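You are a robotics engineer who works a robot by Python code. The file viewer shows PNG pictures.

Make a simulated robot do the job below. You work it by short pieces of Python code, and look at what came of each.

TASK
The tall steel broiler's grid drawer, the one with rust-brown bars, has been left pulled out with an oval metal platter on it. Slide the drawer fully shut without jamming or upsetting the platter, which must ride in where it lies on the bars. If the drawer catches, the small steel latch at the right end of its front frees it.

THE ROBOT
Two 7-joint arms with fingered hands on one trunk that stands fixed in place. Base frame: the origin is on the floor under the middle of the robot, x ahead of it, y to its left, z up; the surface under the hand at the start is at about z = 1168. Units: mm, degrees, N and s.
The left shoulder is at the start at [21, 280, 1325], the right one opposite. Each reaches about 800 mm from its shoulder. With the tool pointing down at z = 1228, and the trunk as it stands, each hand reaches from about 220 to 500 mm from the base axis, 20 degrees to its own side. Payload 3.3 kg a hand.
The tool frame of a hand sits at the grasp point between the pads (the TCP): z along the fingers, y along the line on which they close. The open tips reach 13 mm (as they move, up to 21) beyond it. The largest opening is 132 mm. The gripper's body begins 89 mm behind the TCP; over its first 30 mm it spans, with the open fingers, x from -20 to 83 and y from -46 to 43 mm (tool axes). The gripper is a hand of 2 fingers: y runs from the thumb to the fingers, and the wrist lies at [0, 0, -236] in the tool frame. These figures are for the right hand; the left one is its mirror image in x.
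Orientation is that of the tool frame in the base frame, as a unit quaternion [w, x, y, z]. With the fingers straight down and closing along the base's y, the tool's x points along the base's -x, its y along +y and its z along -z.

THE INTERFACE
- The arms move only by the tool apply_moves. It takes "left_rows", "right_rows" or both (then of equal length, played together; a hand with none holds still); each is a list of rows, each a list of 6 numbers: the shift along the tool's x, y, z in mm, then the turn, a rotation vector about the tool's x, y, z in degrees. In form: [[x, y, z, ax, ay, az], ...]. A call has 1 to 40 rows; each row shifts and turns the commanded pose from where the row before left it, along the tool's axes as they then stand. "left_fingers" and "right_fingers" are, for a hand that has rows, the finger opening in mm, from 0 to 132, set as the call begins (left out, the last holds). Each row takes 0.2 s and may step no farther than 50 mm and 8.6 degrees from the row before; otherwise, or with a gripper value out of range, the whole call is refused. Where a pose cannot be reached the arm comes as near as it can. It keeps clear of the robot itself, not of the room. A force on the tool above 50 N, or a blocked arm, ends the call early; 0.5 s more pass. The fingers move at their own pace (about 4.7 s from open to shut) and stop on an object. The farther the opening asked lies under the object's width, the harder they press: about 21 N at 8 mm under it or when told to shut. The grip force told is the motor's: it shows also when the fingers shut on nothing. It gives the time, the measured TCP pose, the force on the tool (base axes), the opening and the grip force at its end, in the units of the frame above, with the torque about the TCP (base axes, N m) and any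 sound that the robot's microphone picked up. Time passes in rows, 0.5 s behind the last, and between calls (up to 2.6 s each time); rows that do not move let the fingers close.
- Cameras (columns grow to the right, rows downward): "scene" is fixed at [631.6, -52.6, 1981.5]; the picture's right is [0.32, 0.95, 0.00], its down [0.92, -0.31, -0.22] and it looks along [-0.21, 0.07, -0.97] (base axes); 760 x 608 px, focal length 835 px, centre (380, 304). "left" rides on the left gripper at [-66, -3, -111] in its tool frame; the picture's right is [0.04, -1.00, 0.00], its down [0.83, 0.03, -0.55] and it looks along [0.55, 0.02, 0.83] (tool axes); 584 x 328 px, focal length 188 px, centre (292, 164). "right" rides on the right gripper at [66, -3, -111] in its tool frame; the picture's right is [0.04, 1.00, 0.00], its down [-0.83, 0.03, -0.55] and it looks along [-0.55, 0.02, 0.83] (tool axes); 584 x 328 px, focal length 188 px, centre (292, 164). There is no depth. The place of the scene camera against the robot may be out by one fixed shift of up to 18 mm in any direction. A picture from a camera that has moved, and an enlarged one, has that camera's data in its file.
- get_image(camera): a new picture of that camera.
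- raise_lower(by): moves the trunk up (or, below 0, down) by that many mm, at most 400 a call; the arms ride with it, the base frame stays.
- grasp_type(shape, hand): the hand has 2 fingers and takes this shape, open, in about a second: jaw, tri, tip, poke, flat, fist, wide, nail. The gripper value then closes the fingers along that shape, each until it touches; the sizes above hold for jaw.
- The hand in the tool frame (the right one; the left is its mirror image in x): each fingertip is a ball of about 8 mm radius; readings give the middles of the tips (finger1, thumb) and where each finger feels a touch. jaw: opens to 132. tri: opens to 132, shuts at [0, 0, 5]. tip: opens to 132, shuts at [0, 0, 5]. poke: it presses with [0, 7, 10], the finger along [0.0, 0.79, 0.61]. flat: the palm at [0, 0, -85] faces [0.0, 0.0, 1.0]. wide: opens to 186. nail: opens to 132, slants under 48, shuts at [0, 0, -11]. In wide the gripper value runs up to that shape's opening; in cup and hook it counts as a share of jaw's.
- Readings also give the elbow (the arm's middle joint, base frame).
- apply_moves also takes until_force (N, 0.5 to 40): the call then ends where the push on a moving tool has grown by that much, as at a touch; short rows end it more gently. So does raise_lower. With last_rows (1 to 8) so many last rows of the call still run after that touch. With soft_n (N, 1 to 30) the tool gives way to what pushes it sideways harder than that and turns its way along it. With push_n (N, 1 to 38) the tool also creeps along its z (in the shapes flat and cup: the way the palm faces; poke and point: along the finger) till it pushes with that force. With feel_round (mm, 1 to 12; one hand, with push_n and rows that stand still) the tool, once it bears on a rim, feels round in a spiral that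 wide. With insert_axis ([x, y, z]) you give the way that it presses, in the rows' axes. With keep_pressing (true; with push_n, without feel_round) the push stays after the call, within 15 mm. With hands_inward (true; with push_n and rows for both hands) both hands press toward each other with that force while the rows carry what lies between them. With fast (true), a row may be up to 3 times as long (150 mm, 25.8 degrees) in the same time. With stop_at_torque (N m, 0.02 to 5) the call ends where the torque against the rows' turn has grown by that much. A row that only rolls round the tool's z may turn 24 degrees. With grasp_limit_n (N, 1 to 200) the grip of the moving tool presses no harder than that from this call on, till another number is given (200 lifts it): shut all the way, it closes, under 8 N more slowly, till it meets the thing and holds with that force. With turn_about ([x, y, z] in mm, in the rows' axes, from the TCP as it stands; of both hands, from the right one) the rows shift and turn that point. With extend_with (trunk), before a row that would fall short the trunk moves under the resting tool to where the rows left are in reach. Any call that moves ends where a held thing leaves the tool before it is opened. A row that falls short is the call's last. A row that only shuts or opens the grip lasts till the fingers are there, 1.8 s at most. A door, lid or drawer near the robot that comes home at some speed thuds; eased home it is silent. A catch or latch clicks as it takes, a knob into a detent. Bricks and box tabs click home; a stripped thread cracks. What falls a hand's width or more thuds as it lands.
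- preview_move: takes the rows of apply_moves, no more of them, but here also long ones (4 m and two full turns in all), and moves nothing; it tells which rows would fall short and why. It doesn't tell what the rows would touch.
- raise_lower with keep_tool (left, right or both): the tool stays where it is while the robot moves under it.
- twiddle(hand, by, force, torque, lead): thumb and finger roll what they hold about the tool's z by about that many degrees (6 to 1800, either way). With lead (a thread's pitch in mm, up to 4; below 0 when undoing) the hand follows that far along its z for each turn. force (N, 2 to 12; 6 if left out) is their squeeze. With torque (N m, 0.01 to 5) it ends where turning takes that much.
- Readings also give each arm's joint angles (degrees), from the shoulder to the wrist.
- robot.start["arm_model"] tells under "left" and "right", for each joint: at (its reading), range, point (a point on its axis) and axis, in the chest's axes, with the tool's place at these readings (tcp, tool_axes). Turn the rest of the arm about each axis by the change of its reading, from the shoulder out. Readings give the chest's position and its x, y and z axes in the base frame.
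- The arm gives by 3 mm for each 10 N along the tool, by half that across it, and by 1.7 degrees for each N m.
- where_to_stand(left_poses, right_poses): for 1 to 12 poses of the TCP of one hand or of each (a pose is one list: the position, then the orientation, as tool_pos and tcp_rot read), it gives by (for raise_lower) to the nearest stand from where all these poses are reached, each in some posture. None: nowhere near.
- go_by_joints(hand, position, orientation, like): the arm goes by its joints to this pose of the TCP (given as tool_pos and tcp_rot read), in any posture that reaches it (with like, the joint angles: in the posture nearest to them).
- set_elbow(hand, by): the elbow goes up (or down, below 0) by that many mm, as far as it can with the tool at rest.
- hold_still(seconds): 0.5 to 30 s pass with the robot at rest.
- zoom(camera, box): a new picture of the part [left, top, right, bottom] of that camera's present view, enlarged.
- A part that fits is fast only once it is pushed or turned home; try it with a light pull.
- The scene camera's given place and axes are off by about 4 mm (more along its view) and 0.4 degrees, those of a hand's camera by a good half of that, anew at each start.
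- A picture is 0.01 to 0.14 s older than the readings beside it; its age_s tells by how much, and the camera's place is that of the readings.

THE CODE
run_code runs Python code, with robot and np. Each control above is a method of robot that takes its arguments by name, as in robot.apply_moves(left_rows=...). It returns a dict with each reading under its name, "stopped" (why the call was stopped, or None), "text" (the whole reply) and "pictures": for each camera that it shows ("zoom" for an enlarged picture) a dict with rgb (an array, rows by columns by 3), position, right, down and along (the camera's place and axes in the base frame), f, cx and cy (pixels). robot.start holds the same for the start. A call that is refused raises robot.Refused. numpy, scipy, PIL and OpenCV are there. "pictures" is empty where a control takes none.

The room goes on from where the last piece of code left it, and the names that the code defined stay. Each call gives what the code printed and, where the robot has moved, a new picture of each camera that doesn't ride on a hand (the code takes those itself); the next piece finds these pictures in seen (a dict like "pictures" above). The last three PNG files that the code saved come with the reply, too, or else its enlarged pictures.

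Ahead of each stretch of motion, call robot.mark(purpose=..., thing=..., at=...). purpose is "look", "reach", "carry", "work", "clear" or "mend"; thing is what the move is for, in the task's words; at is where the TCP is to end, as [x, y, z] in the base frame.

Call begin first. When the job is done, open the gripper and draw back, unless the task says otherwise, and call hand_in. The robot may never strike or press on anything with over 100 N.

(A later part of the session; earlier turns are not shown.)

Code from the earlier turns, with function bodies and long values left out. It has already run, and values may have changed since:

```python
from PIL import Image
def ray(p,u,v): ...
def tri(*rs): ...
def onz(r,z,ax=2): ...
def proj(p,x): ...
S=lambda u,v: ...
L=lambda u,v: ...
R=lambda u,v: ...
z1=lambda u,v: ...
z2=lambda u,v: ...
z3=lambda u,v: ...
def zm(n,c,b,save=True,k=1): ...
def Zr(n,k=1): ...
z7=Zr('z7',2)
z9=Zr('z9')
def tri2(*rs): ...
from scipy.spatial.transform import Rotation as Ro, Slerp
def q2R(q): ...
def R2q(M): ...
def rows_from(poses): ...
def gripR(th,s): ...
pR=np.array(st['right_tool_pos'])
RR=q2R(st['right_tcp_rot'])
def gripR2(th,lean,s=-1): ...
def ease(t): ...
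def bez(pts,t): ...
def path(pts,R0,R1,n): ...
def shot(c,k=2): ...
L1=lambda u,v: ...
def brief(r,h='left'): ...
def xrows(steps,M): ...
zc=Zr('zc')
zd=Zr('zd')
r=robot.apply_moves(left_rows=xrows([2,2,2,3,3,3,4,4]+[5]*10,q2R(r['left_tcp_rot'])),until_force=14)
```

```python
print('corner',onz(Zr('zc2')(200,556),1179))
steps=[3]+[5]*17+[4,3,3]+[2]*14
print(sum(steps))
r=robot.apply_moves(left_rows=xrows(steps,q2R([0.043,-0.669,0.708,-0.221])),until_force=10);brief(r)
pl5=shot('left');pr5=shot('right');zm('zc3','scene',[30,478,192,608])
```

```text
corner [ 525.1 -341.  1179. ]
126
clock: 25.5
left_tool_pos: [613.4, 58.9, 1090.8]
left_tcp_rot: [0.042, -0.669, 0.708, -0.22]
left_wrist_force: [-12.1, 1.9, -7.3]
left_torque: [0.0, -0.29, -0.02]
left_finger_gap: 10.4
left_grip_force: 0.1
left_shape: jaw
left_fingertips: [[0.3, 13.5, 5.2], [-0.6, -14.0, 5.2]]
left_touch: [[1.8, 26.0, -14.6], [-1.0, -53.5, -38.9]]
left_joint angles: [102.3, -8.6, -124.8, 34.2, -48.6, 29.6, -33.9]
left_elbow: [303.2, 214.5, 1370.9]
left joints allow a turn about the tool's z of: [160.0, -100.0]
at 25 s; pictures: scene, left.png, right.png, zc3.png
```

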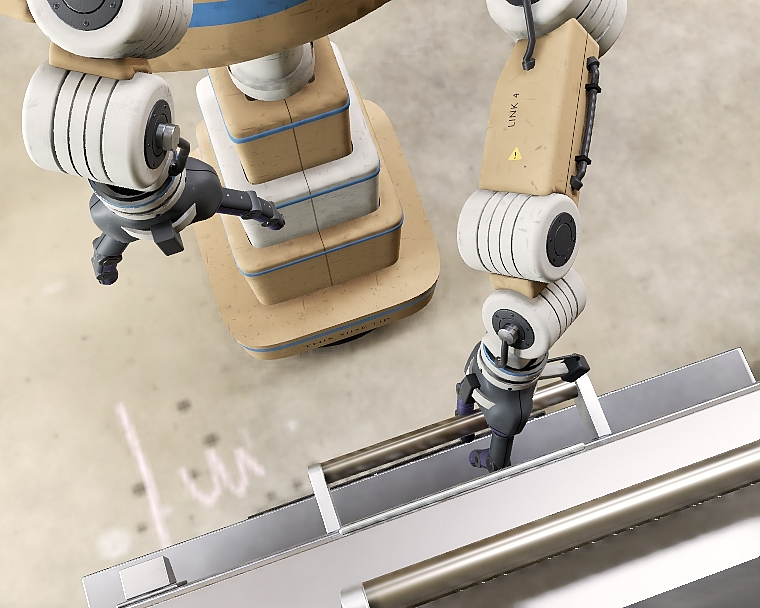

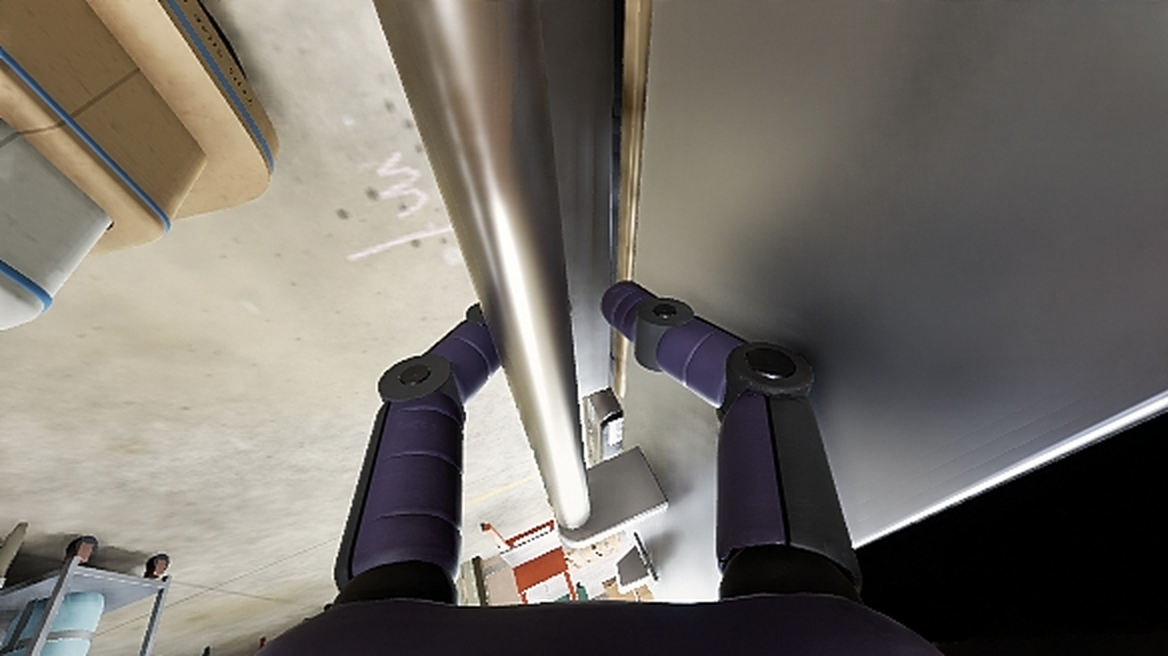

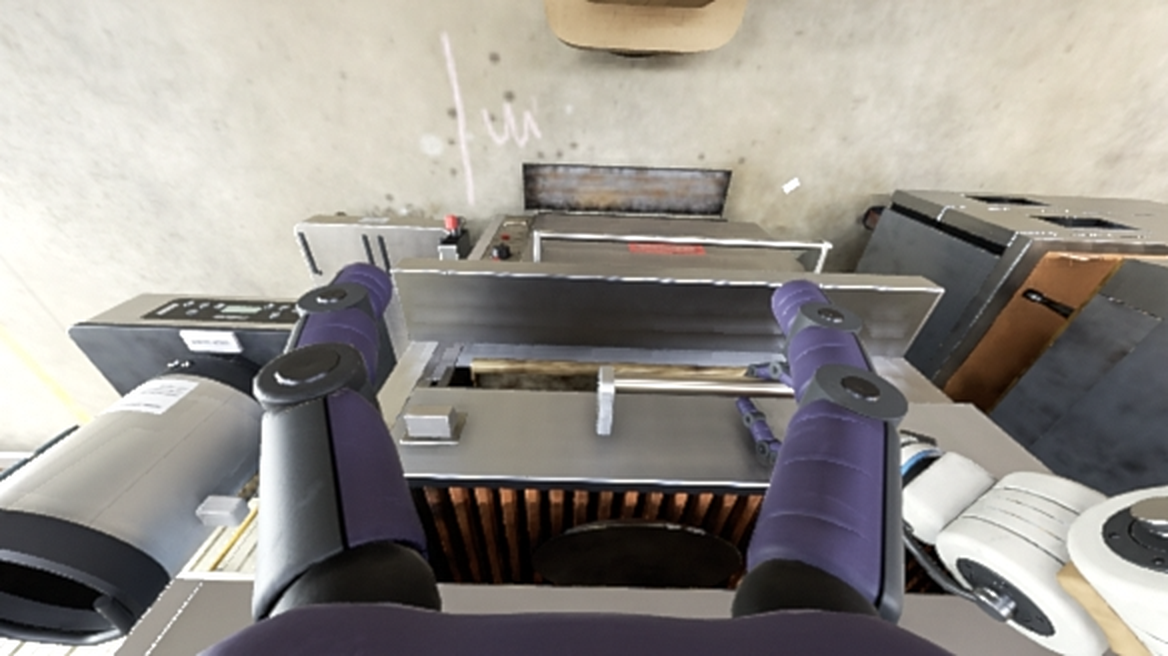

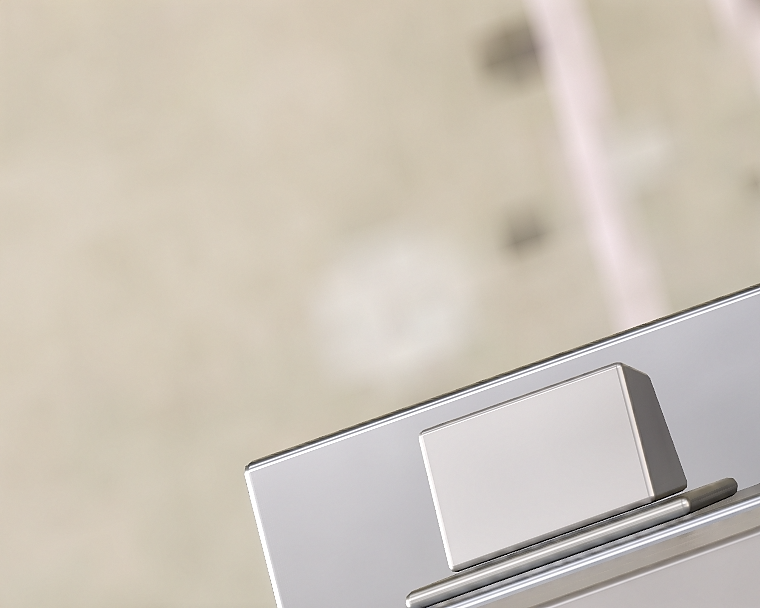

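```python
zm('zf','right',[430,125,560,255],k=2);zm('zg','right',[175,160,275,245],k=2);zm('zh','scene',[640,320,760,416])
Mc=q2R([0.043,-0.669,0.708,-0.221])
for n in [10,15,20,25]:
    print(n*2,robot.preview_move(left_rows=xrows([2]*n,Mc))['text'])
R5=lambda u,v:ray(pr5,u/2,v/2)
print('ledge front right',tri(Zr('zc3')(246,468),R5(391,271)),'left',tri(S(1478,698),R5(942,290)))
```

```text
20 left hand would fall short: row 10 (row 10: joint 3 at its end (1 is at the shoulder); short by 3.0 mm and 0.0 degrees; another posture of the arm reaches the last pose; with extend_with the robot looks for a place from which the rows are in reach)
left fingertips at the last pose, as now bent (base frame): [[627.0, 58.0, 1086.0], [652.0, 58.0, 1096.0]]
30 left hand would fall short: row 10, 12 (row 10: joint 3 at its end (1 is at the shoulder); short by 3.0 mm and 0.0 degrees; another posture of the arm reaches the last pose; with extend_with the robot looks for a place from which the rows are in reach)
left fingertips at the last pose, as now bent (base frame): [[637.0, 58.0, 1086.0], [662.0, 58.0, 1096.0]]
40 left hand would fall short: row 10, 12, 16, 20 (row 10: joint 3 at its end (1 is at the shoulder); short by 3.0 mm and 0.0 degrees; no clear posture reaches the last pose from here; it does with the tool turned by [-3.0, -29.0, 7.0] degrees about the base axes; with extend_with the robot looks for a place from which the rows are in reach)
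left fingertips at the last pose, as now bent (base frame): [[647.0, 58.0, 1086.0], [672.0, 58.0, 1096.0]]
50 left hand would fall short: row 10, 12, 16, 20, 22 (row 10: joint 3 at its end (1 is at the shoulder); short by 3.0 mm and 0.0 degrees; no clear posture reaches the last pose from here; it does with the tool turned by [-3.0, -29.0, 7.0] degrees about the base axes; with extend_with the robot looks for a place from which the rows are in reach)
left fingertips at the last pose, as now bent (base frame): [[657.0, 58.0, 1086.0], [682.0, 58.0, 1096.0]]
ledge front right (array([ 606.5, -459.4,  820. ]), [1.5, 1.5]) left (array([601.1, 488.7, 830.5]), [3.2, 3.2])
at 25 s; pictures: scene, zf.png, zg.png, zh.png
```

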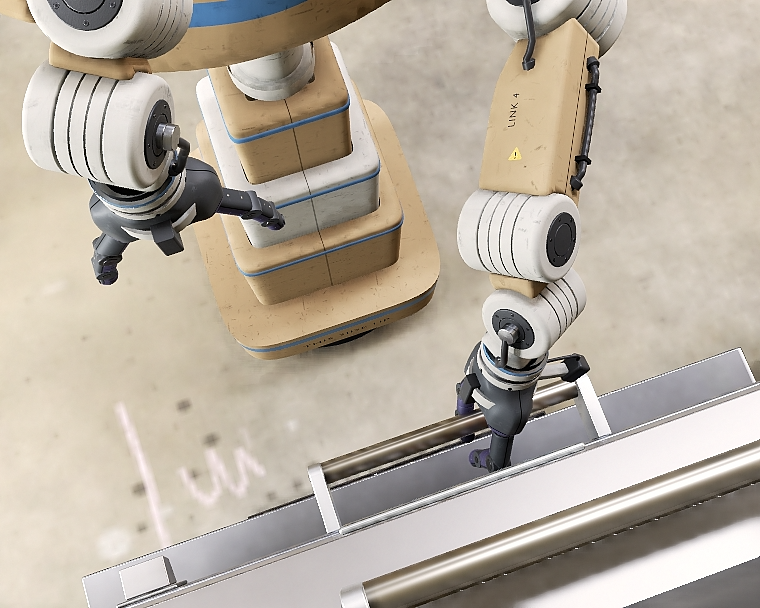

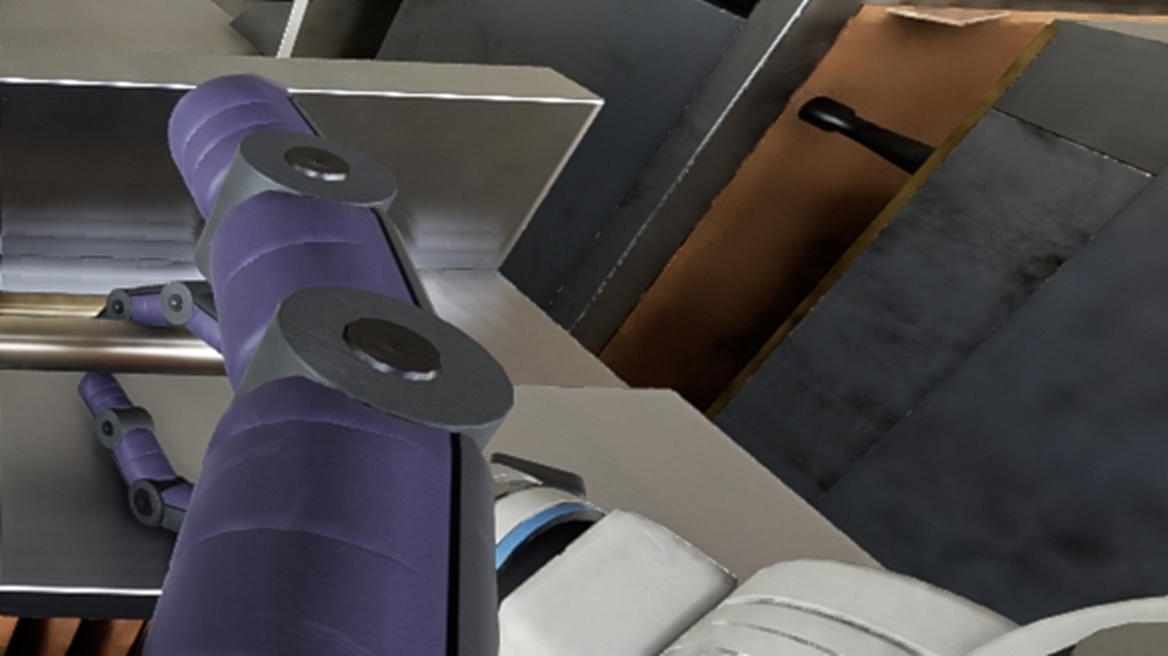

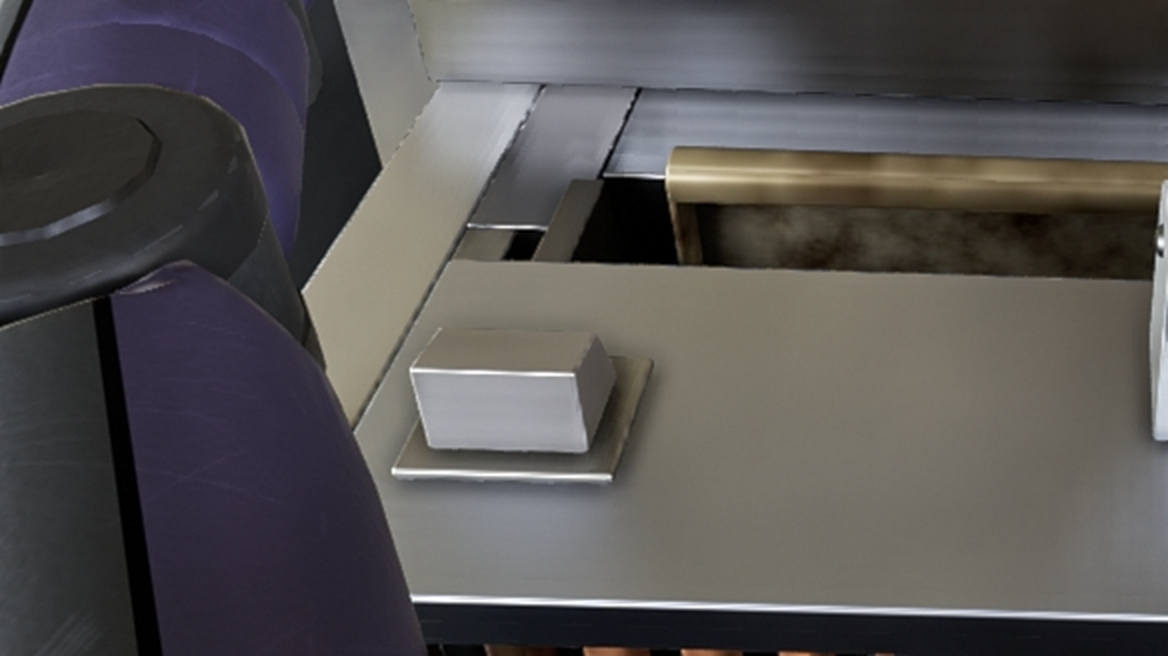

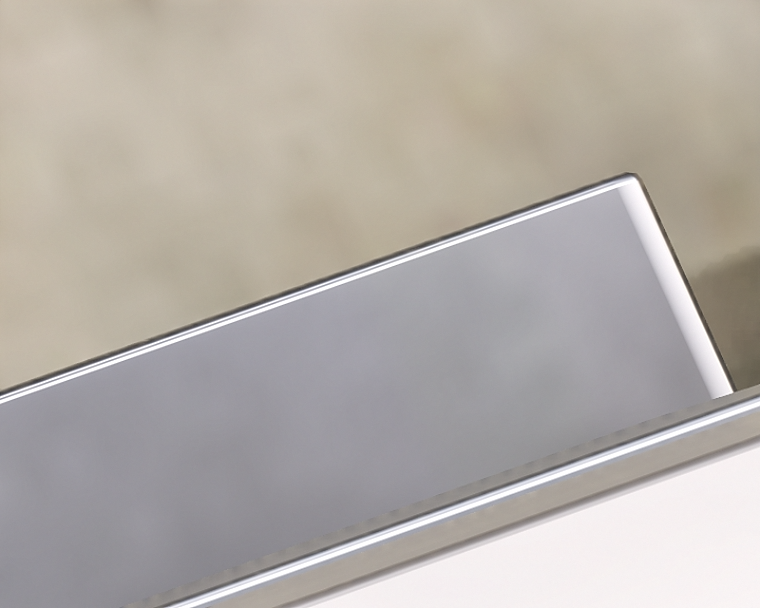

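```python
zf=Zr('zf',2);zg=Zr('zg',2)
print('jamb foot right outer',onz(zg(440,83),822),'inner',onz(zg(541,86),822),'left outer',onz(zf(498,270),828))
print('panel top edge',onz(zg(800,607),1180),'panel bottom left corner',onz(zf(673,390),651,0))
for x in [730,745,760]: print(x,[onz(z7(*uv),x,0) for uv in [(780,298),(870,225)]])
AM=robot.start['arm_model']['left']
def fk(q,rd):
    pts=[np.array(p,float) for p in AM['point']]+[np.array(AM['tcp'],float)];ax=[np.array(a,float) for a in AM['axis']];T=np.array(AM['tool_axes']).T
    for i in range(7):
        Rm=Ro.from_rotvec(ax[i]*np.radians(q[i]-AM['at'][i])).as_matrix()
        for j in range(i+1,8): pts[j]=pts[i]+Rm@(pts[j]-pts[i])
        for j in range(i+1,7): ax[j]=Rm@ax[j]
        T=Rm@T
    C=np.array(rd['chest axes']).T;c=np.array(rd['chest position'])
    return np.array([c+C@p for p in pts]),C@T
pts,T=fk(r['left_joint angles'],r);print(pts.round(0),T.round(2),Mc.round(2))
pc=np.array([614.5,59,1092.])
for d in [40,70,100,120]:
  for th in [22,30,40,50]:
    w=robot.where_to_stand(left_poses=[list(pc)+R2q(Mc),list(pc+[d,0,0])+R2q(gripR2(th,15))])
    pv=robot.preview_move(left_rows=rows_from([(pc,Mc),(pc+[d,0,0],gripR2(th,15))]))
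    print(d,th,w['text'],'|',pv['text'].split('\n')[0][:200])
```

```text
jamb foot right outer [ 753.2 -450.9  822. ] inner [ 753.  -400.9  822. ] left outer [747.1 499.8 828. ]
panel top edge [ 654.  -202.8 1180. ] panel bottom left corner [ 651.   376.1 1058.4]
730 [array([ 730. ,  387. , 1161.2]), array([ 730. ,  471.5, 1121.9])]
745 [array([ 745. ,  406.3, 1152.1]), array([ 745. ,  493.9, 1111.5])]
760 [array([ 760. ,  425.6, 1143.1]), array([ 760. ,  516.3, 1101. ])]
[[  20.  215. 1325.]
 [  20.  281. 1325.]
 [ 104.  268. 1344.]
 [ 302.  214. 1369.]
 [ 475.  116. 1355.]
 [ 526.  119. 1306.]
 [ 546.  105. 1257.]
 [ 611.   58. 1094.]] [[-0.1  -0.93  0.36]
 [-0.97  0.01 -0.26]
 [ 0.23 -0.37 -0.9 ]] [[-0.1  -0.93  0.36]
 [-0.97  0.01 -0.26]
 [ 0.23 -0.37 -0.9 ]]
40 22 by: None | left hand would fall short: row 1 (row 1: joint 3 at its end (1 is at the shoulder); short by 22.0 mm and 0.0 degrees; no clear posture reaches the last pose from here; it does with the tool turned by
40 30 by: None | every row is in reach
40 40 by: 0.0 | every row is in reach
40 50 by: 0.0 | every row is in reach
70 22 by: None | left hand would fall short: row 1 (row 1: joint 3 at its end (1 is at the shoulder); short by 52.0 mm and 0.0 degrees; no clear posture reaches the last pose from here; it does with the tool turned by
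70 30 by: None | left hand would fall short: row 1 (row 1: joint 3 at its end (1 is at the shoulder); short by 35.0 mm and 4.0 degrees; no clear posture reaches the last pose from here; it does with the tool turned by
70 40 by: None | every row is in reach
70 50 by: 0.0 | every row is in reach
100 22 by: None | left hand would fall short: row 1 (row 1: joint 3 at its end (1 is at the shoulder); short by 82.0 mm and 0.0 degrees; no clear posture reaches the last pose from here; with extend_with the robot look
100 30 by: None | left hand would fall short: row 1 (row 1: joint 3 at its end (1 is at the shoulder); short by 72.0 mm and 6.0 degrees; no clear posture reaches the last pose from here; with extend_with the robot look
100 40 by: None | left hand would fall short: row 1 (row 1: joint 3 at its end (1 is at the shoulder); short by 37.0 mm and 6.0 degrees; no clear posture reaches the last pose from here; with extend_with the robot look
100 50 by: None | every row is in reach
120 22 by: None | left hand would fall short: row 1 (row 1: joint 3 at its end (1 is at the shoulder); short by 102.0 mm and 0.0 degrees; no clear posture reaches the last pose from here; with extend_with the robot loo
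120 30 by: None | left hand would fall short: row 1 (row 1: joint 3 at its end (1 is at the shoulder); short by 95.0 mm and 7.0 degrees; no clear posture reaches the last pose from here; with extend_with the robot look
120 40 by: None | left hand would fall short: row 1 (row 1: joint 3 at its end (1 is at the shoulder); short by 72.0 mm and 11.0 degrees; no clear posture reaches the last pose from here; with extend_with the robot loo
120 50 by: None | left hand would fall short: row 1 (row 1: joint 3 at its end (1 is at the shoulder); short by 21.0 mm and 5.0 degrees; the last pose is in reach with the trunk moved by -50.0 mm; with extend_with the
at 25 s; pictures: scene
```

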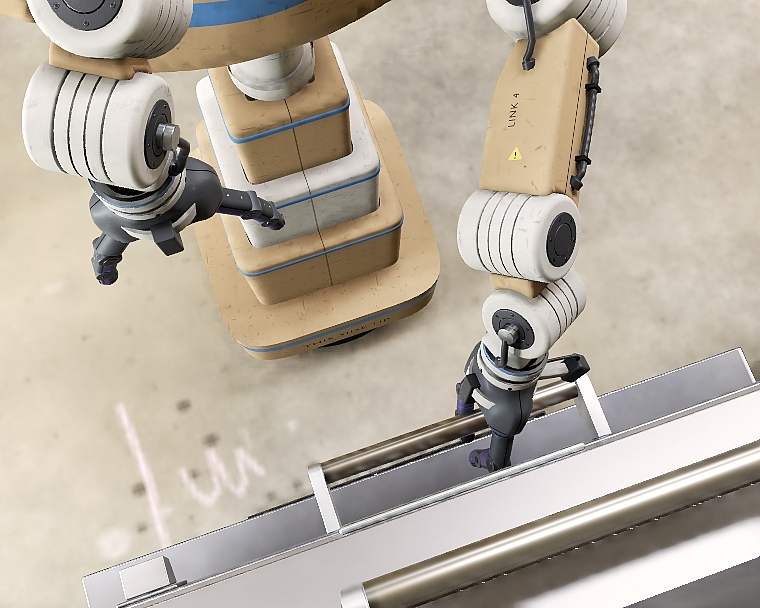

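```python
p=np.array(r['left_tool_pos']);M=q2R(r['left_tcp_rot'])
def intool(u,v,xt):
    o,d=ray(pl5,u/2,v/2);o=M.T@(o-p);d=M.T@d;return (o+d*(xt-o[0])/d[0]).round(1)
print(intool(664,311,-10),intool(691,311,-10),intool(769,362,-11),intool(812,372,-11),intool(413,374,-11),intool(480,314,-10))
circ=[(-14,5,8),(-27,-11,9),(-43,-43,11.3)]
def lead(th):
    t=np.radians(th);return max(-b*np.cos(t)+a*.966*np.sin(t)+rad for b,a,rad in circ)
def plan(thE,n=16,adv=40):
    ps=[]
    for i in range(n+1):
        s=ease(i/n);th=22+(thE-22)*s
        x=pc[0]+lead(22)+adv*i/n-lead(th)
        z=pc[2]+(1085-pc[2])*min(1,s*1.6)
        ps.append((np.array([x,pc[1],z]),Ro.from_rotvec([0,-np.radians(th-22),0]).as_matrix()@Mc,th,adv*i/n))
    return ps
for thE in [55,62,70]:
    ps=plan(thE);po=[(a,b) for a,b,_,_ in ps]
    print(thE,robot.preview_move(left_rows=rows_from(po)+xrows([5]*15,po[-1][1]))['text'])
for a,b,th,d in plan(62):
    rel=np.array([593.3+d,1102])-a[[0,2]];t=np.radians(th)
    print(round(th),a.round(1),'bar in hand',round(rel@[-np.cos(t),-np.sin(t)],1),round(rel@[np.sin(t),-np.cos(t)],1))
```

```text
[-10.  -24.  -21.3] [-10.  -31.3 -21.9] [-11.  -42.6 -46. ] [-11.  -50.1 -49.7] [-11.   36.6 -46.2] [-10.   27.8 -19.4]
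55 left hand would fall short: row 30, 31 (row 30: joint 3 at its end (1 is at the shoulder); short by 6.0 mm and 0.0 degrees; the last pose is in reach with the trunk moved by -50.0 mm; with extend_with the robot looks for a place from which the rows are in reach)
left fingertips at the last pose, as now bent (base frame): [[743.0, 58.0, 1075.0], [759.0, 58.0, 1097.0]]
62 left hand would fall short: row 31 (row 31: the arm is stretched; short by 5.0 mm and 0.0 degrees; the last pose is in reach with the trunk moved by -50.0 mm; with extend_with the robot looks for a place from which the rows are in reach)
left fingertips at the last pose, as now bent (base frame): [[747.0, 57.0, 1074.0], [760.0, 57.0, 1098.0]]
70 every row is in reach
left fingertips at the last pose, as now bent (base frame): [[749.0, 58.0, 1073.0], [759.0, 57.0, 1099.0]]
22 [ 614.5   59.  1092. ] bar in hand 15.9 -17.2
22 [ 617.4   59.  1091.9] bar in hand 16.1 -17.6
24 [ 621.1   59.  1091.5] bar in hand 16.7 -18.8
26 [ 625.6   59.  1091. ] bar in hand 17.5 -20.7
28 [ 630.6   59.  1090.2] bar in hand 18.5 -23.3
31 [ 636.    59.  1089.4] bar in hand 19.3 -26.5
35 [ 639.9   59.  1088.5] bar in hand 18.3 -29.1
38 [ 644.    59.  1087.4] bar in hand 17.0 -32.0
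42 [ 648.2   59.  1086.4] bar in hand 15.5 -34.9
46 [ 651.4   59.  1085.4] bar in hand 12.9 -37.1
49 [ 654.3   59.  1085. ] bar in hand 10.6 -38.4
53 [ 657.3   59.  1085. ] bar in hand 8.6 -39.3
56 [ 660.2   59.  1085. ] bar in hand 6.7 -40.1
58 [ 663.1   59.  1085. ] bar in hand 5.2 -40.7
60 [ 666.   59. 1085.] bar in hand 3.9 -41.1
62 [ 668.7   59.  1085. ] bar in hand 3.1 -41.4
62 [ 671.3   59.  1085. ] bar in hand 2.8 -41.5
at 25 s; pictures: scene
```

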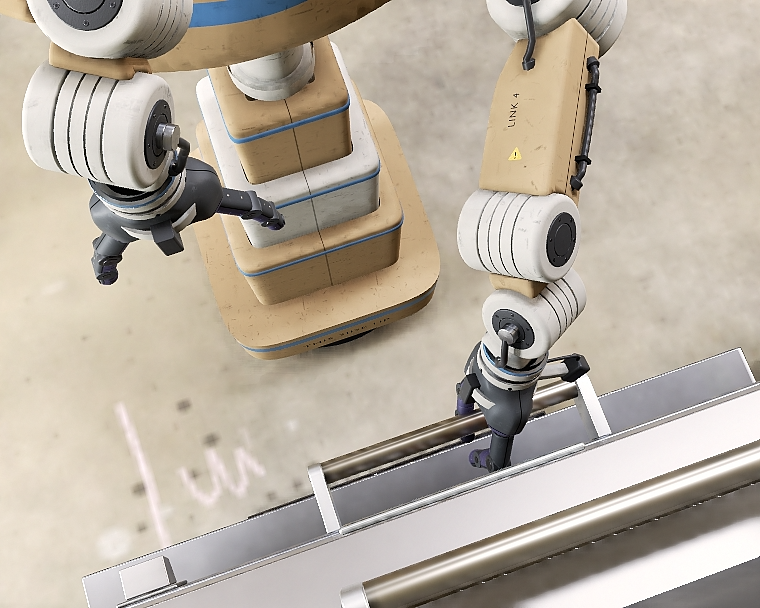

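```python
circ=[(-14,5,8),(-26,-17,9),(-43,-43,11.3)]
def plan(thE,n=16,adv=36):
    ps=[]
    for i in range(n+1):
        s=ease(i/n);th=22+(thE-22)*s
        x=pc[0]+lead(22)+adv*i/n-lead(th)
        z=pc[2]+(1083-pc[2])*np.sin(np.pi/2*min(1,i/6))
        ps.append((np.array([x,pc[1],z]),Ro.from_rotvec([0,-np.radians(th-22),0]).as_matrix()@Mc))
    return ps
po=plan(65);rows=rows_from(po)+xrows([3]*24,po[-1][1])
pv=robot.preview_move(left_rows=rows)['text'];print(pv)
if pv.startswith('every'):
    robot.mark(purpose='work',thing='grid drawer',at=[715,59,1083])
    r=robot.apply_moves(left_rows=rows,until_force=11);brief(r)
pl6=shot('left');pr6=shot('right');zm('zg2','right',[175,160,335,290],k=2)
```

```text
every row is in reach
left fingertips at the last pose, as now bent (base frame): [[740.0, 58.0, 1073.0], [752.0, 58.0, 1097.0]]
clock: 29.8
left_tool_pos: [663.5, 58.1, 1082.6]
left_tcp_rot: [0.295, -0.541, 0.648, -0.448]
left_wrist_force: [-8.5, 1.5, 0.0]
left_torque: [-0.04, -0.06, 0.1]
left_finger_gap: 10.5
left_grip_force: 0.0
left_shape: jaw
left_fingertips: [[0.3, 13.5, 5.2], [-0.4, -17.7, 6.6]]
left_touch: [-, [-5.1, -19.4, 15.0]]
left_joint angles: [94.3, 7.4, -125.4, 72.5, -12.9, -35.8, -42.4]
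left_elbow: [313.3, 292.8, 1327.5]
left joints allow a turn about the tool's z of: [150.0, -260.0]
heard: click
stopped in row 19 (left hand): the force on the tool changed by as much as was asked; the commanded pose now lies on the row's line, as far along as the tool got
at 30 s; pictures: scene, left.png, right.png, zg2.png
```

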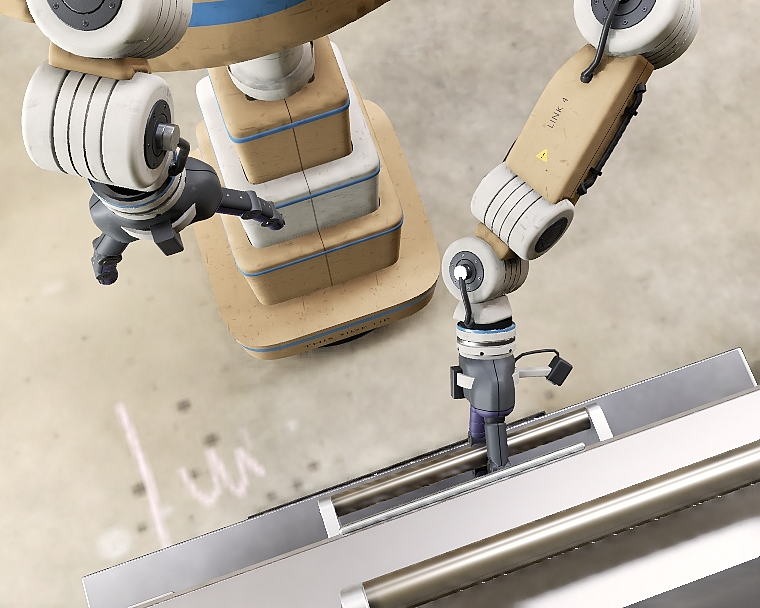

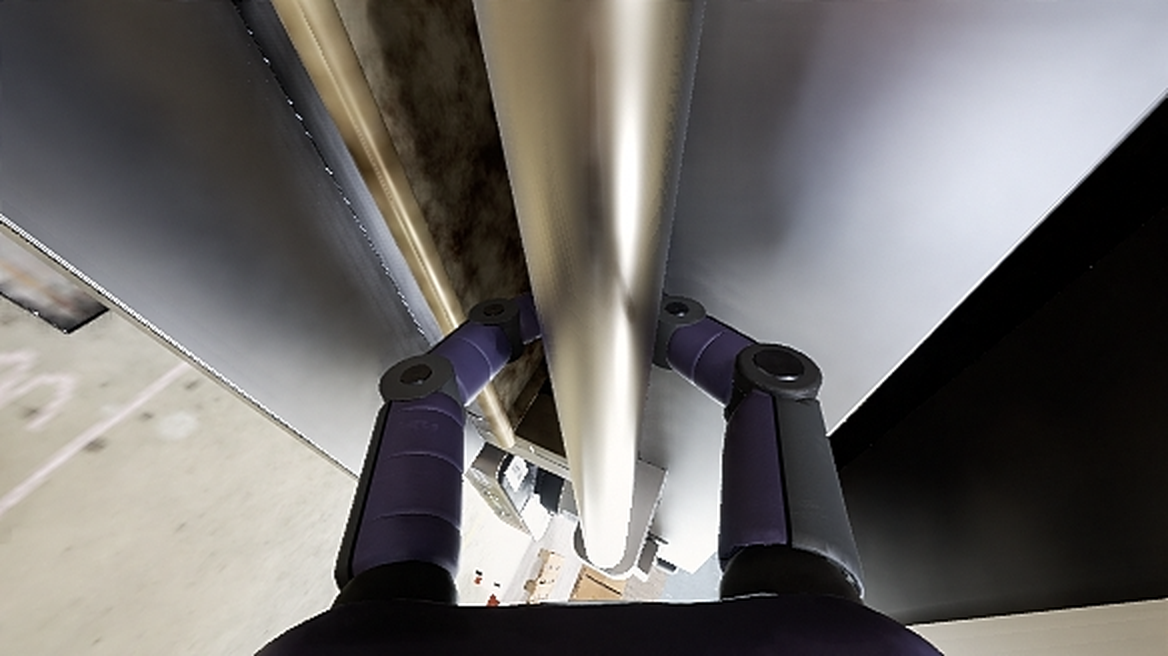

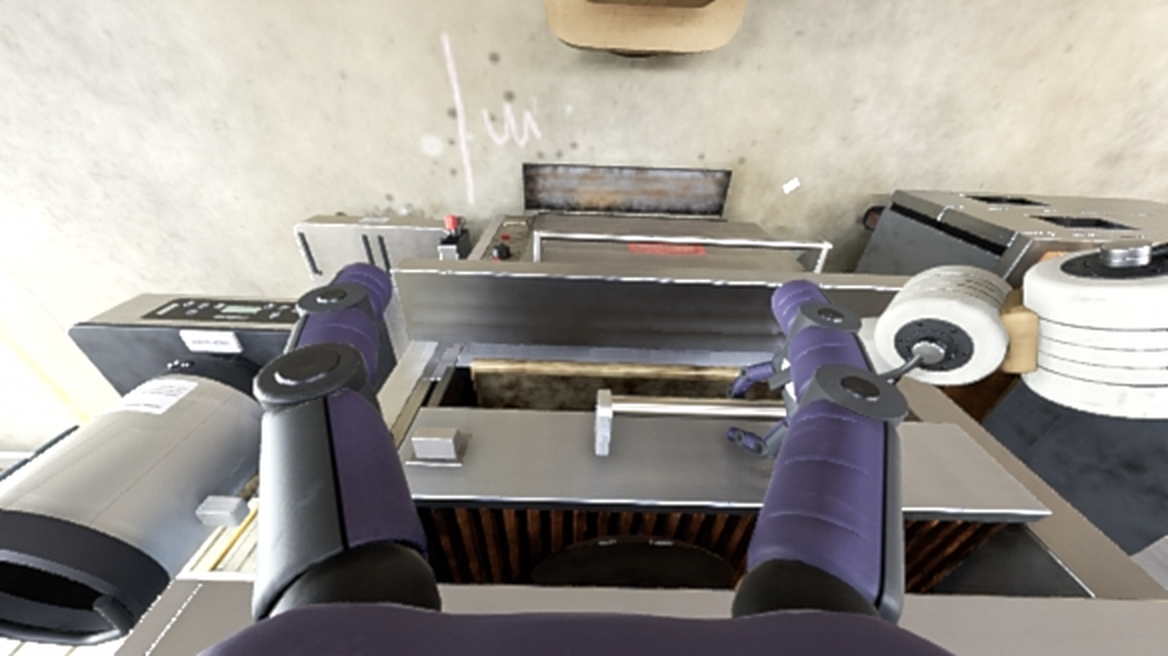

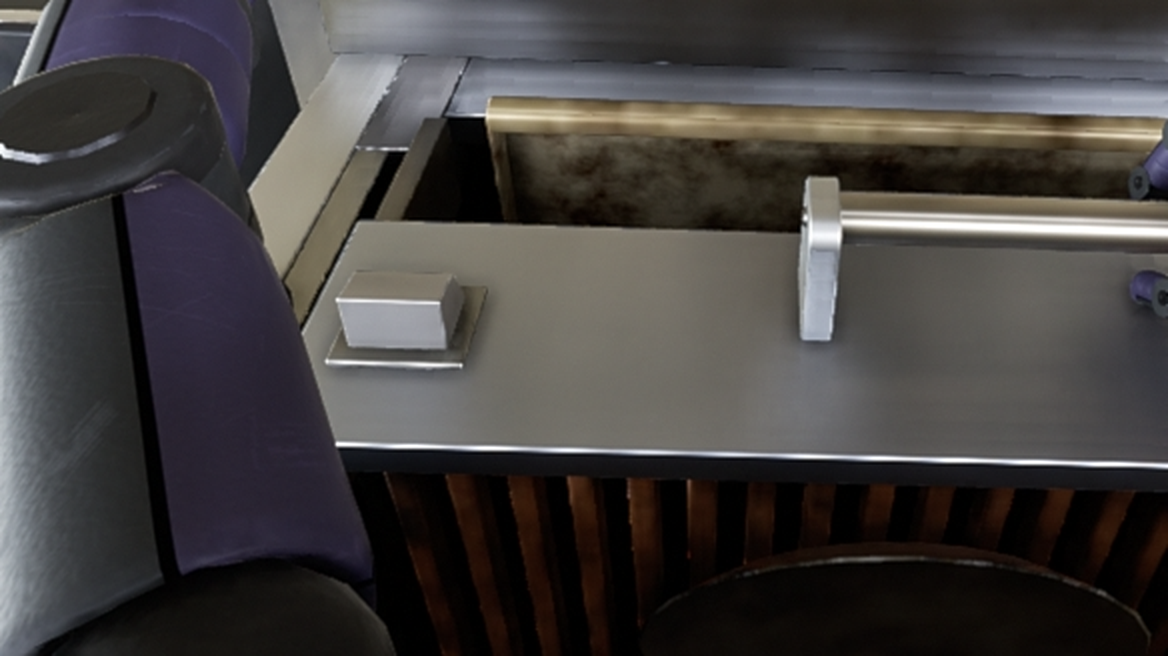

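```python
zm('zi','right',[185,165,275,255],k=2);zm('zj','right',[440,175,584,310],k=2);zm('zk','left',[220,195,380,305],k=2)
```

```text
at 30 s; pictures: zi.png, zj.png, zk.png
```

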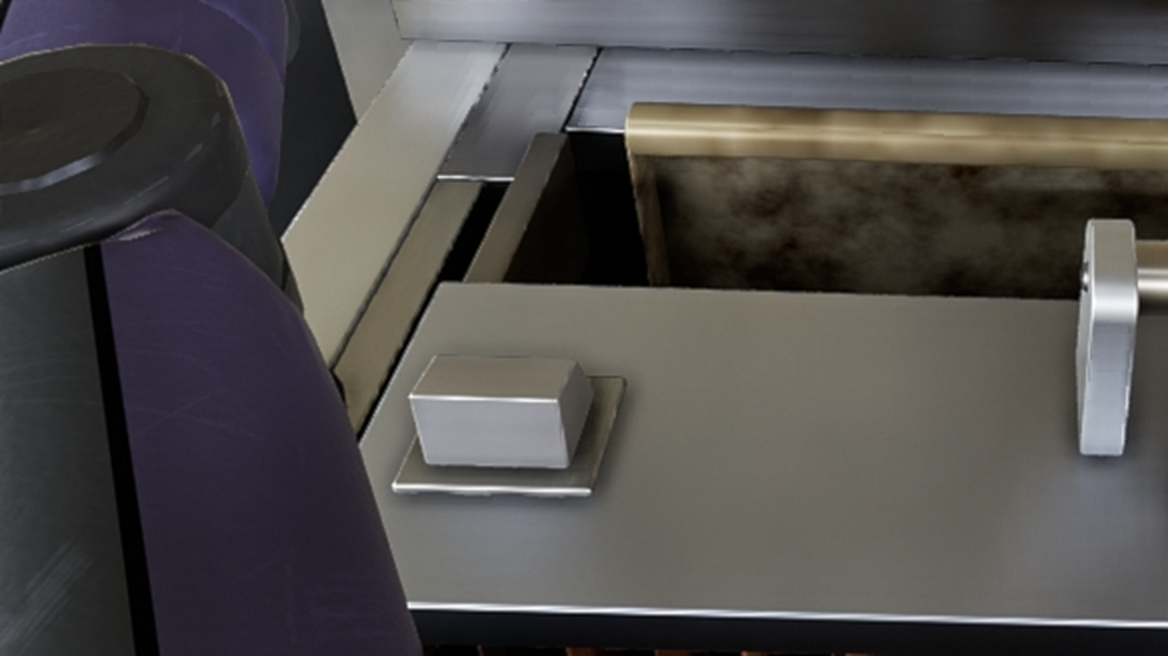

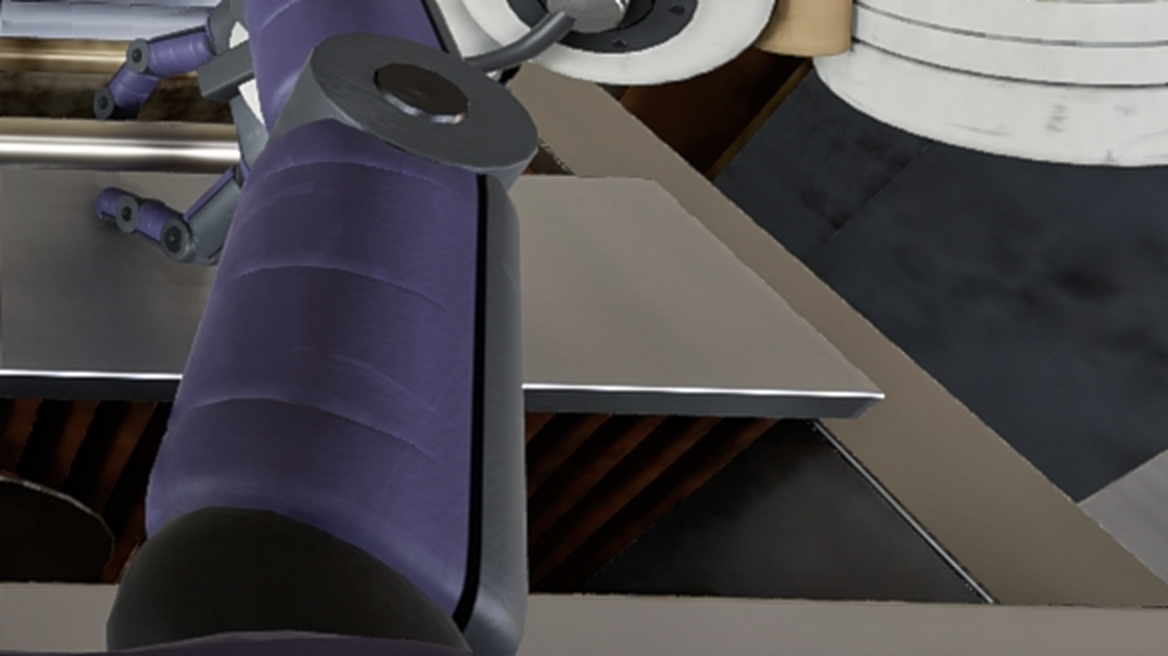

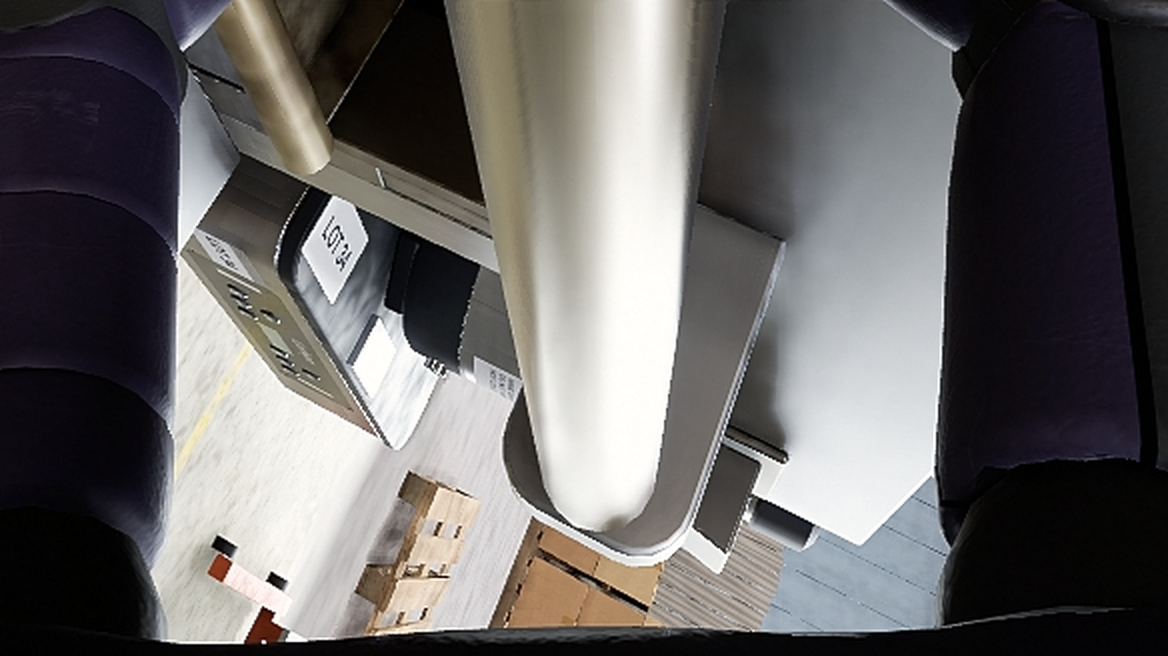

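```python
zi=Zr('zi',2);zj=Zr('zj',2);zk=Zr('zk',2)
print('jamb foot',tri(zk(240,153),zi(414,42)))
print('brass lip end',tri(zk(305,158),zi(628,125)))
print('small panel top left',tri(zk(385,186),zi(437,178)))
print('panel TL corner',onz(zj(883,396),1180),onz(zj(883,396),368,1))
print('panel TR corner',onz(zk(861,545),-342,1))
print('latch top front left',tri(zk(728,553),zi(558,401)),'right',tri(zk(718,573),zi(409,395)))
print('latch bottom front left',tri(zk(694,527),zi(577,359)))
print('latch top base left',tri(zk(760,464),zi(568,466)))
print('plate top left',tri(zk(787,461),zi(591,492)))
p=np.array(r['left_tool_pos']);M=q2R(r['left_tcp_rot']);print('thumb touch',p+M@[-5.1,-19.4,15.0])
zg2=Zr('zg2',2);print('platter near edge',onz(zg2(900,558),1184))
for nm,f,x0,uvs in [('before',zg,654,[(391,472),(612,478),(653,360),(428,448),(587,451),(615,372)]),('now',zi,688,[(392,486),(591,492),(626,379),(425,464),(568,467),(594,392)])]:
    print(nm,[onz(f(*uv),x0-3,0) for uv in uvs])
p=robot.get_image(camera='left')['pictures']['left'];im=(255*(p['rgb']/255.)**0.5).astype('uint8');Image.fromarray(im).resize((1168,656),Image.LANCZOS).save('lg.png')
zm('zl','right',[200,235,390,300],k=2);zm('zm','right',[40,230,150,328],k=2)
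```

```text
jamb foot (array([ 748.6, -447.1,  826. ]), [1.2, 1.2])
brass lip end (array([ 720. , -308.3,  923.2]), [1.2, 1.2])
small panel top left (array([ 750.5, -398.2,  929.3]), [0.8, 0.8])
panel TL corner [ 692.   382.2 1180. ] [ 681.9  368.  1186.3]
panel TR corner [ 686.4 -342.  1179.6]
latch top front left (array([ 652.3, -268.2, 1135.5]), [1.2, 1.2]) right (array([ 652.4, -312.4, 1135. ]), [0.9, 0.9])
latch bottom front left (array([ 652.6, -266.4, 1121.9]), [1.0, 1.0])
latch top base left (array([ 680.2, -268.9, 1137. ]), [1.3, 1.3])
plate top left (array([ 682.6, -260.2, 1144.4]), [1.3, 1.3])
thumb touch [ 686.20154232   58.83956978 1093.15760451]
platter near edge [ 761.4  -62.  1184. ]
before [array([ 651. , -321.5, 1143.3]), array([ 651. , -260.9, 1143.2]), array([ 651., -261., 1099.]), array([ 651. , -314.7, 1134.6]), array([ 651. , -270.4, 1134.1]), array([ 651. , -270.9, 1104.3])]
now [array([ 685. , -321. , 1143.9]), array([ 685. , -260.5, 1144.2]), array([ 685. , -260.9, 1100.1]), array([ 685. , -314.1, 1135.7]), array([ 685. , -270. , 1135.4]), array([ 685. , -269.9, 1105.9])]
at 30 s; pictures: lg.png, zl.png, zm.png
```

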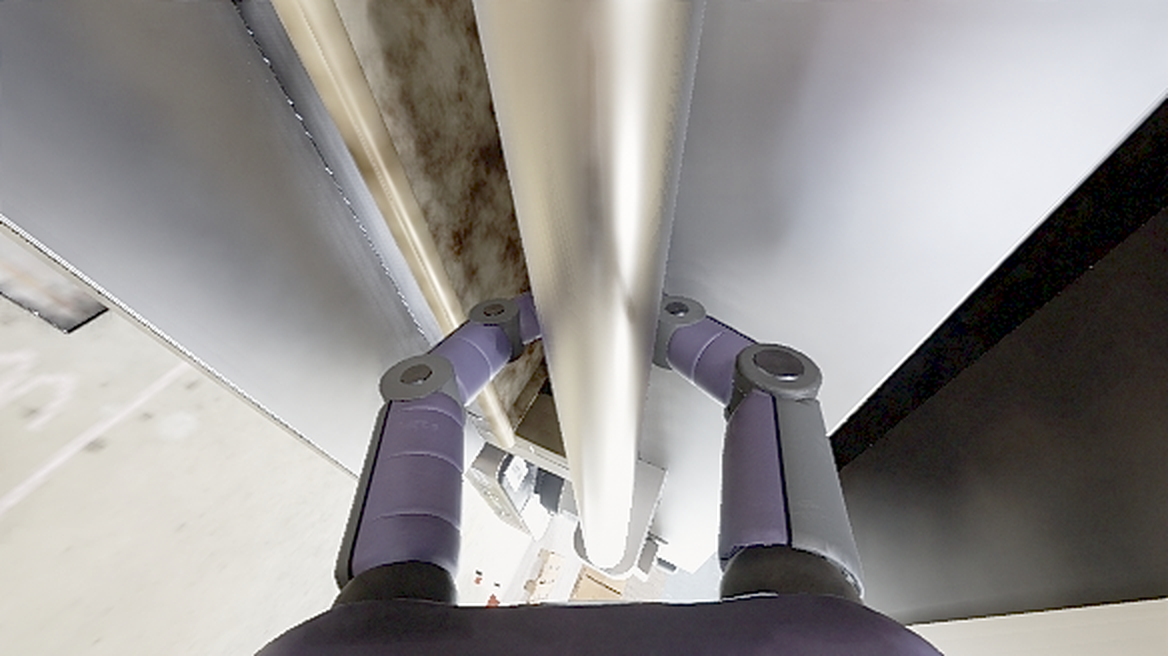

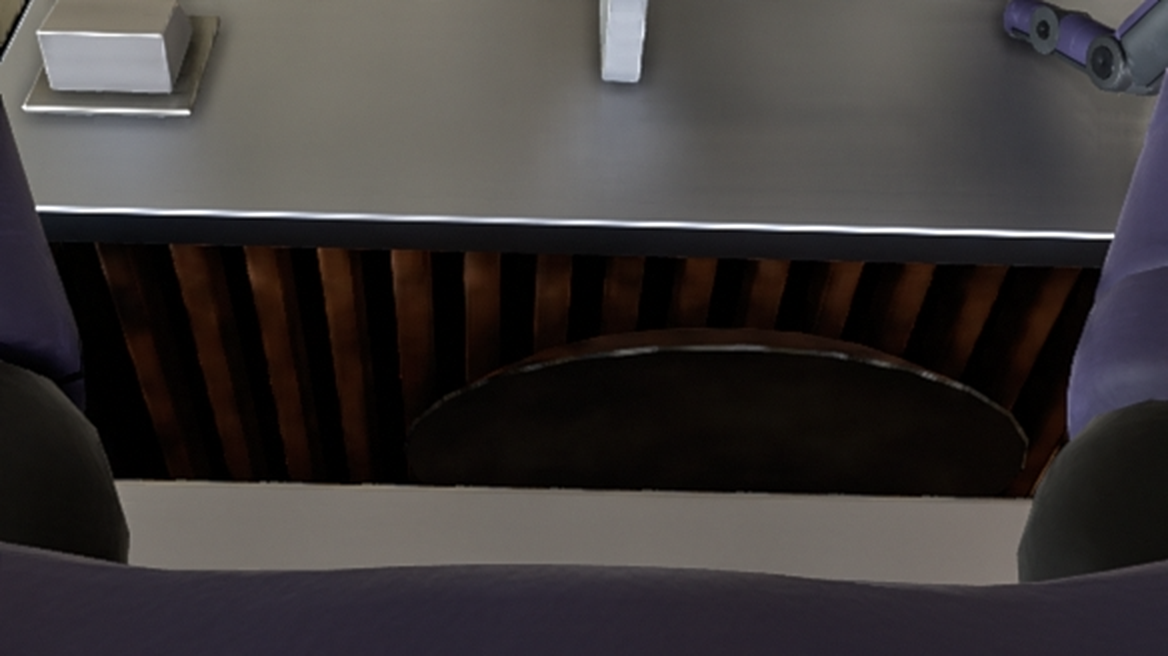

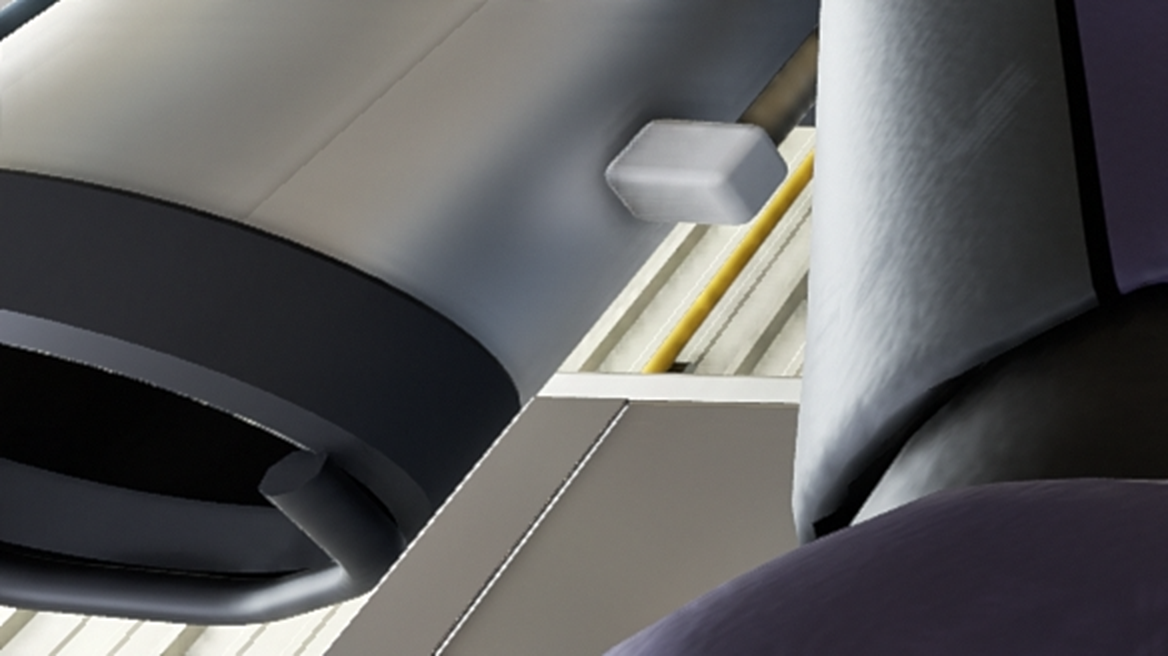

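```python
def latchR(th,yaw): return Ro.from_rotvec([0,0,np.radians(yaw)]).as_matrix()@Ro.from_rotvec([0,-np.radians(th),0]).as_matrix()@np.diag([-1.,1,-1])
print('neighbour',tri(zk(386,446),ray(pr6,70/2,325/2)))
W=np.array([585,-365,1200.]);RW=latchR(45,22);RLt=latchR(45,12)
posesR=path([pR,[450,-300,1280],W],RR,RW,16)
pv=robot.preview_move(right_rows=rows_from(posesR+[(np.array([658,-291,1160.]),RLt),(np.array([658,-291,1125.]),RLt),(np.array([720,-291,1125.]),RLt)]))['text'];print(pv)
```

```text
neighbour (array([  731.6, -1070.1,   826.5]), [5.1, 5.1])
every row is in reach
right fingertips at the last pose, as now bent (base frame): [[706.0, -218.0, 1122.0], [737.0, -362.0, 1122.0]]
at 30 s; pictures: scene
```

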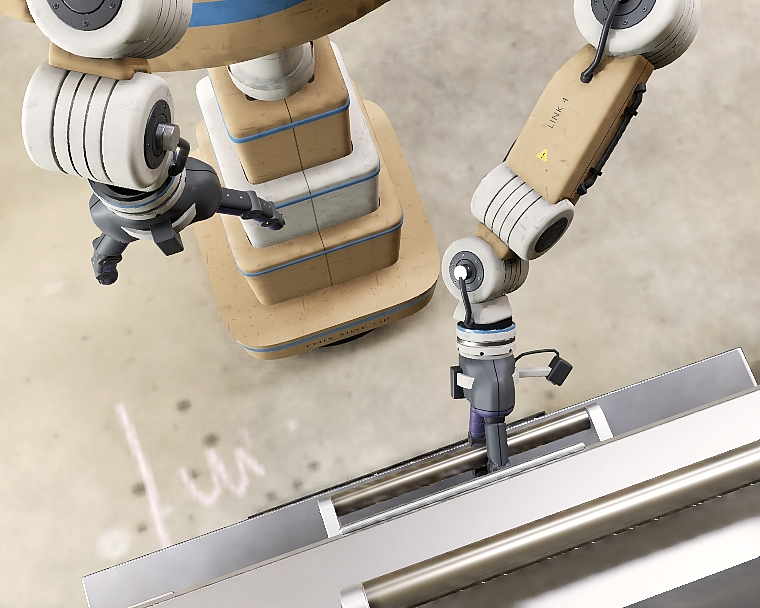

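```python
robot.mark(purpose='reach',thing='small steel latch',at=[658,-291,1148])
r=robot.apply_moves(right_rows=rows_from(posesR),right_fingers=50);brief(r,'both');cmdR=posesR[-1]
pr7=shot('right')
c=proj(pr7,[715,-340,1130]);print(c)
zm('zn','right',[int(c[0]-70),int(c[1]-60),int(c[0]+70),int(c[1]+60)],k=2)
```

```text
clock: 34.1
left_tool_pos: [665.3, 56.1, 1083.6]
left_tcp_rot: [0.296, -0.541, 0.648, -0.447]
left_wrist_force: [-3.0, -0.4, 0.4]
left_torque: [0.02, -0.06, -0.03]
left_finger_gap: 9.3
left_grip_force: 0.1
left_shape: jaw
left_fingertips: [[0.3, 13.5, 5.2], [-0.3, -13.0, 5.3]]
left_touch: [-, [-4.9, -15.3, 14.0]]
left_joint angles: [94.4, 7.5, -125.2, 72.4, -12.9, -35.6, -42.4]
left_elbow: [312.4, 291.6, 1331.5]
right_tool_pos: [583.5, -365.6, 1200.9]
right_tcp_rot: [0.374, -0.176, 0.908, 0.072]
right_wrist_force: [-0.6, 0.0, 0.4]
right_torque: [0.01, -0.02, -0.02]
right_finger_gap: 50.0
right_grip_force: 0.1
right_shape: jaw
right_fingertips: [[-0.5, 31.9, 4.4], [-1.1, -33.8, 4.2]]
right_joint angles: [125.4, 54.6, -123.8, 89.0, -41.3, 8.8, 18.7]
right_elbow: [185.2, -505.1, 1420.7]
right joints allow a turn about the tool's z of: [160.0, -200.0]
[273.6025775 129.5372246]
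at 34 s; pictures: scene, right.png, zn.png
```

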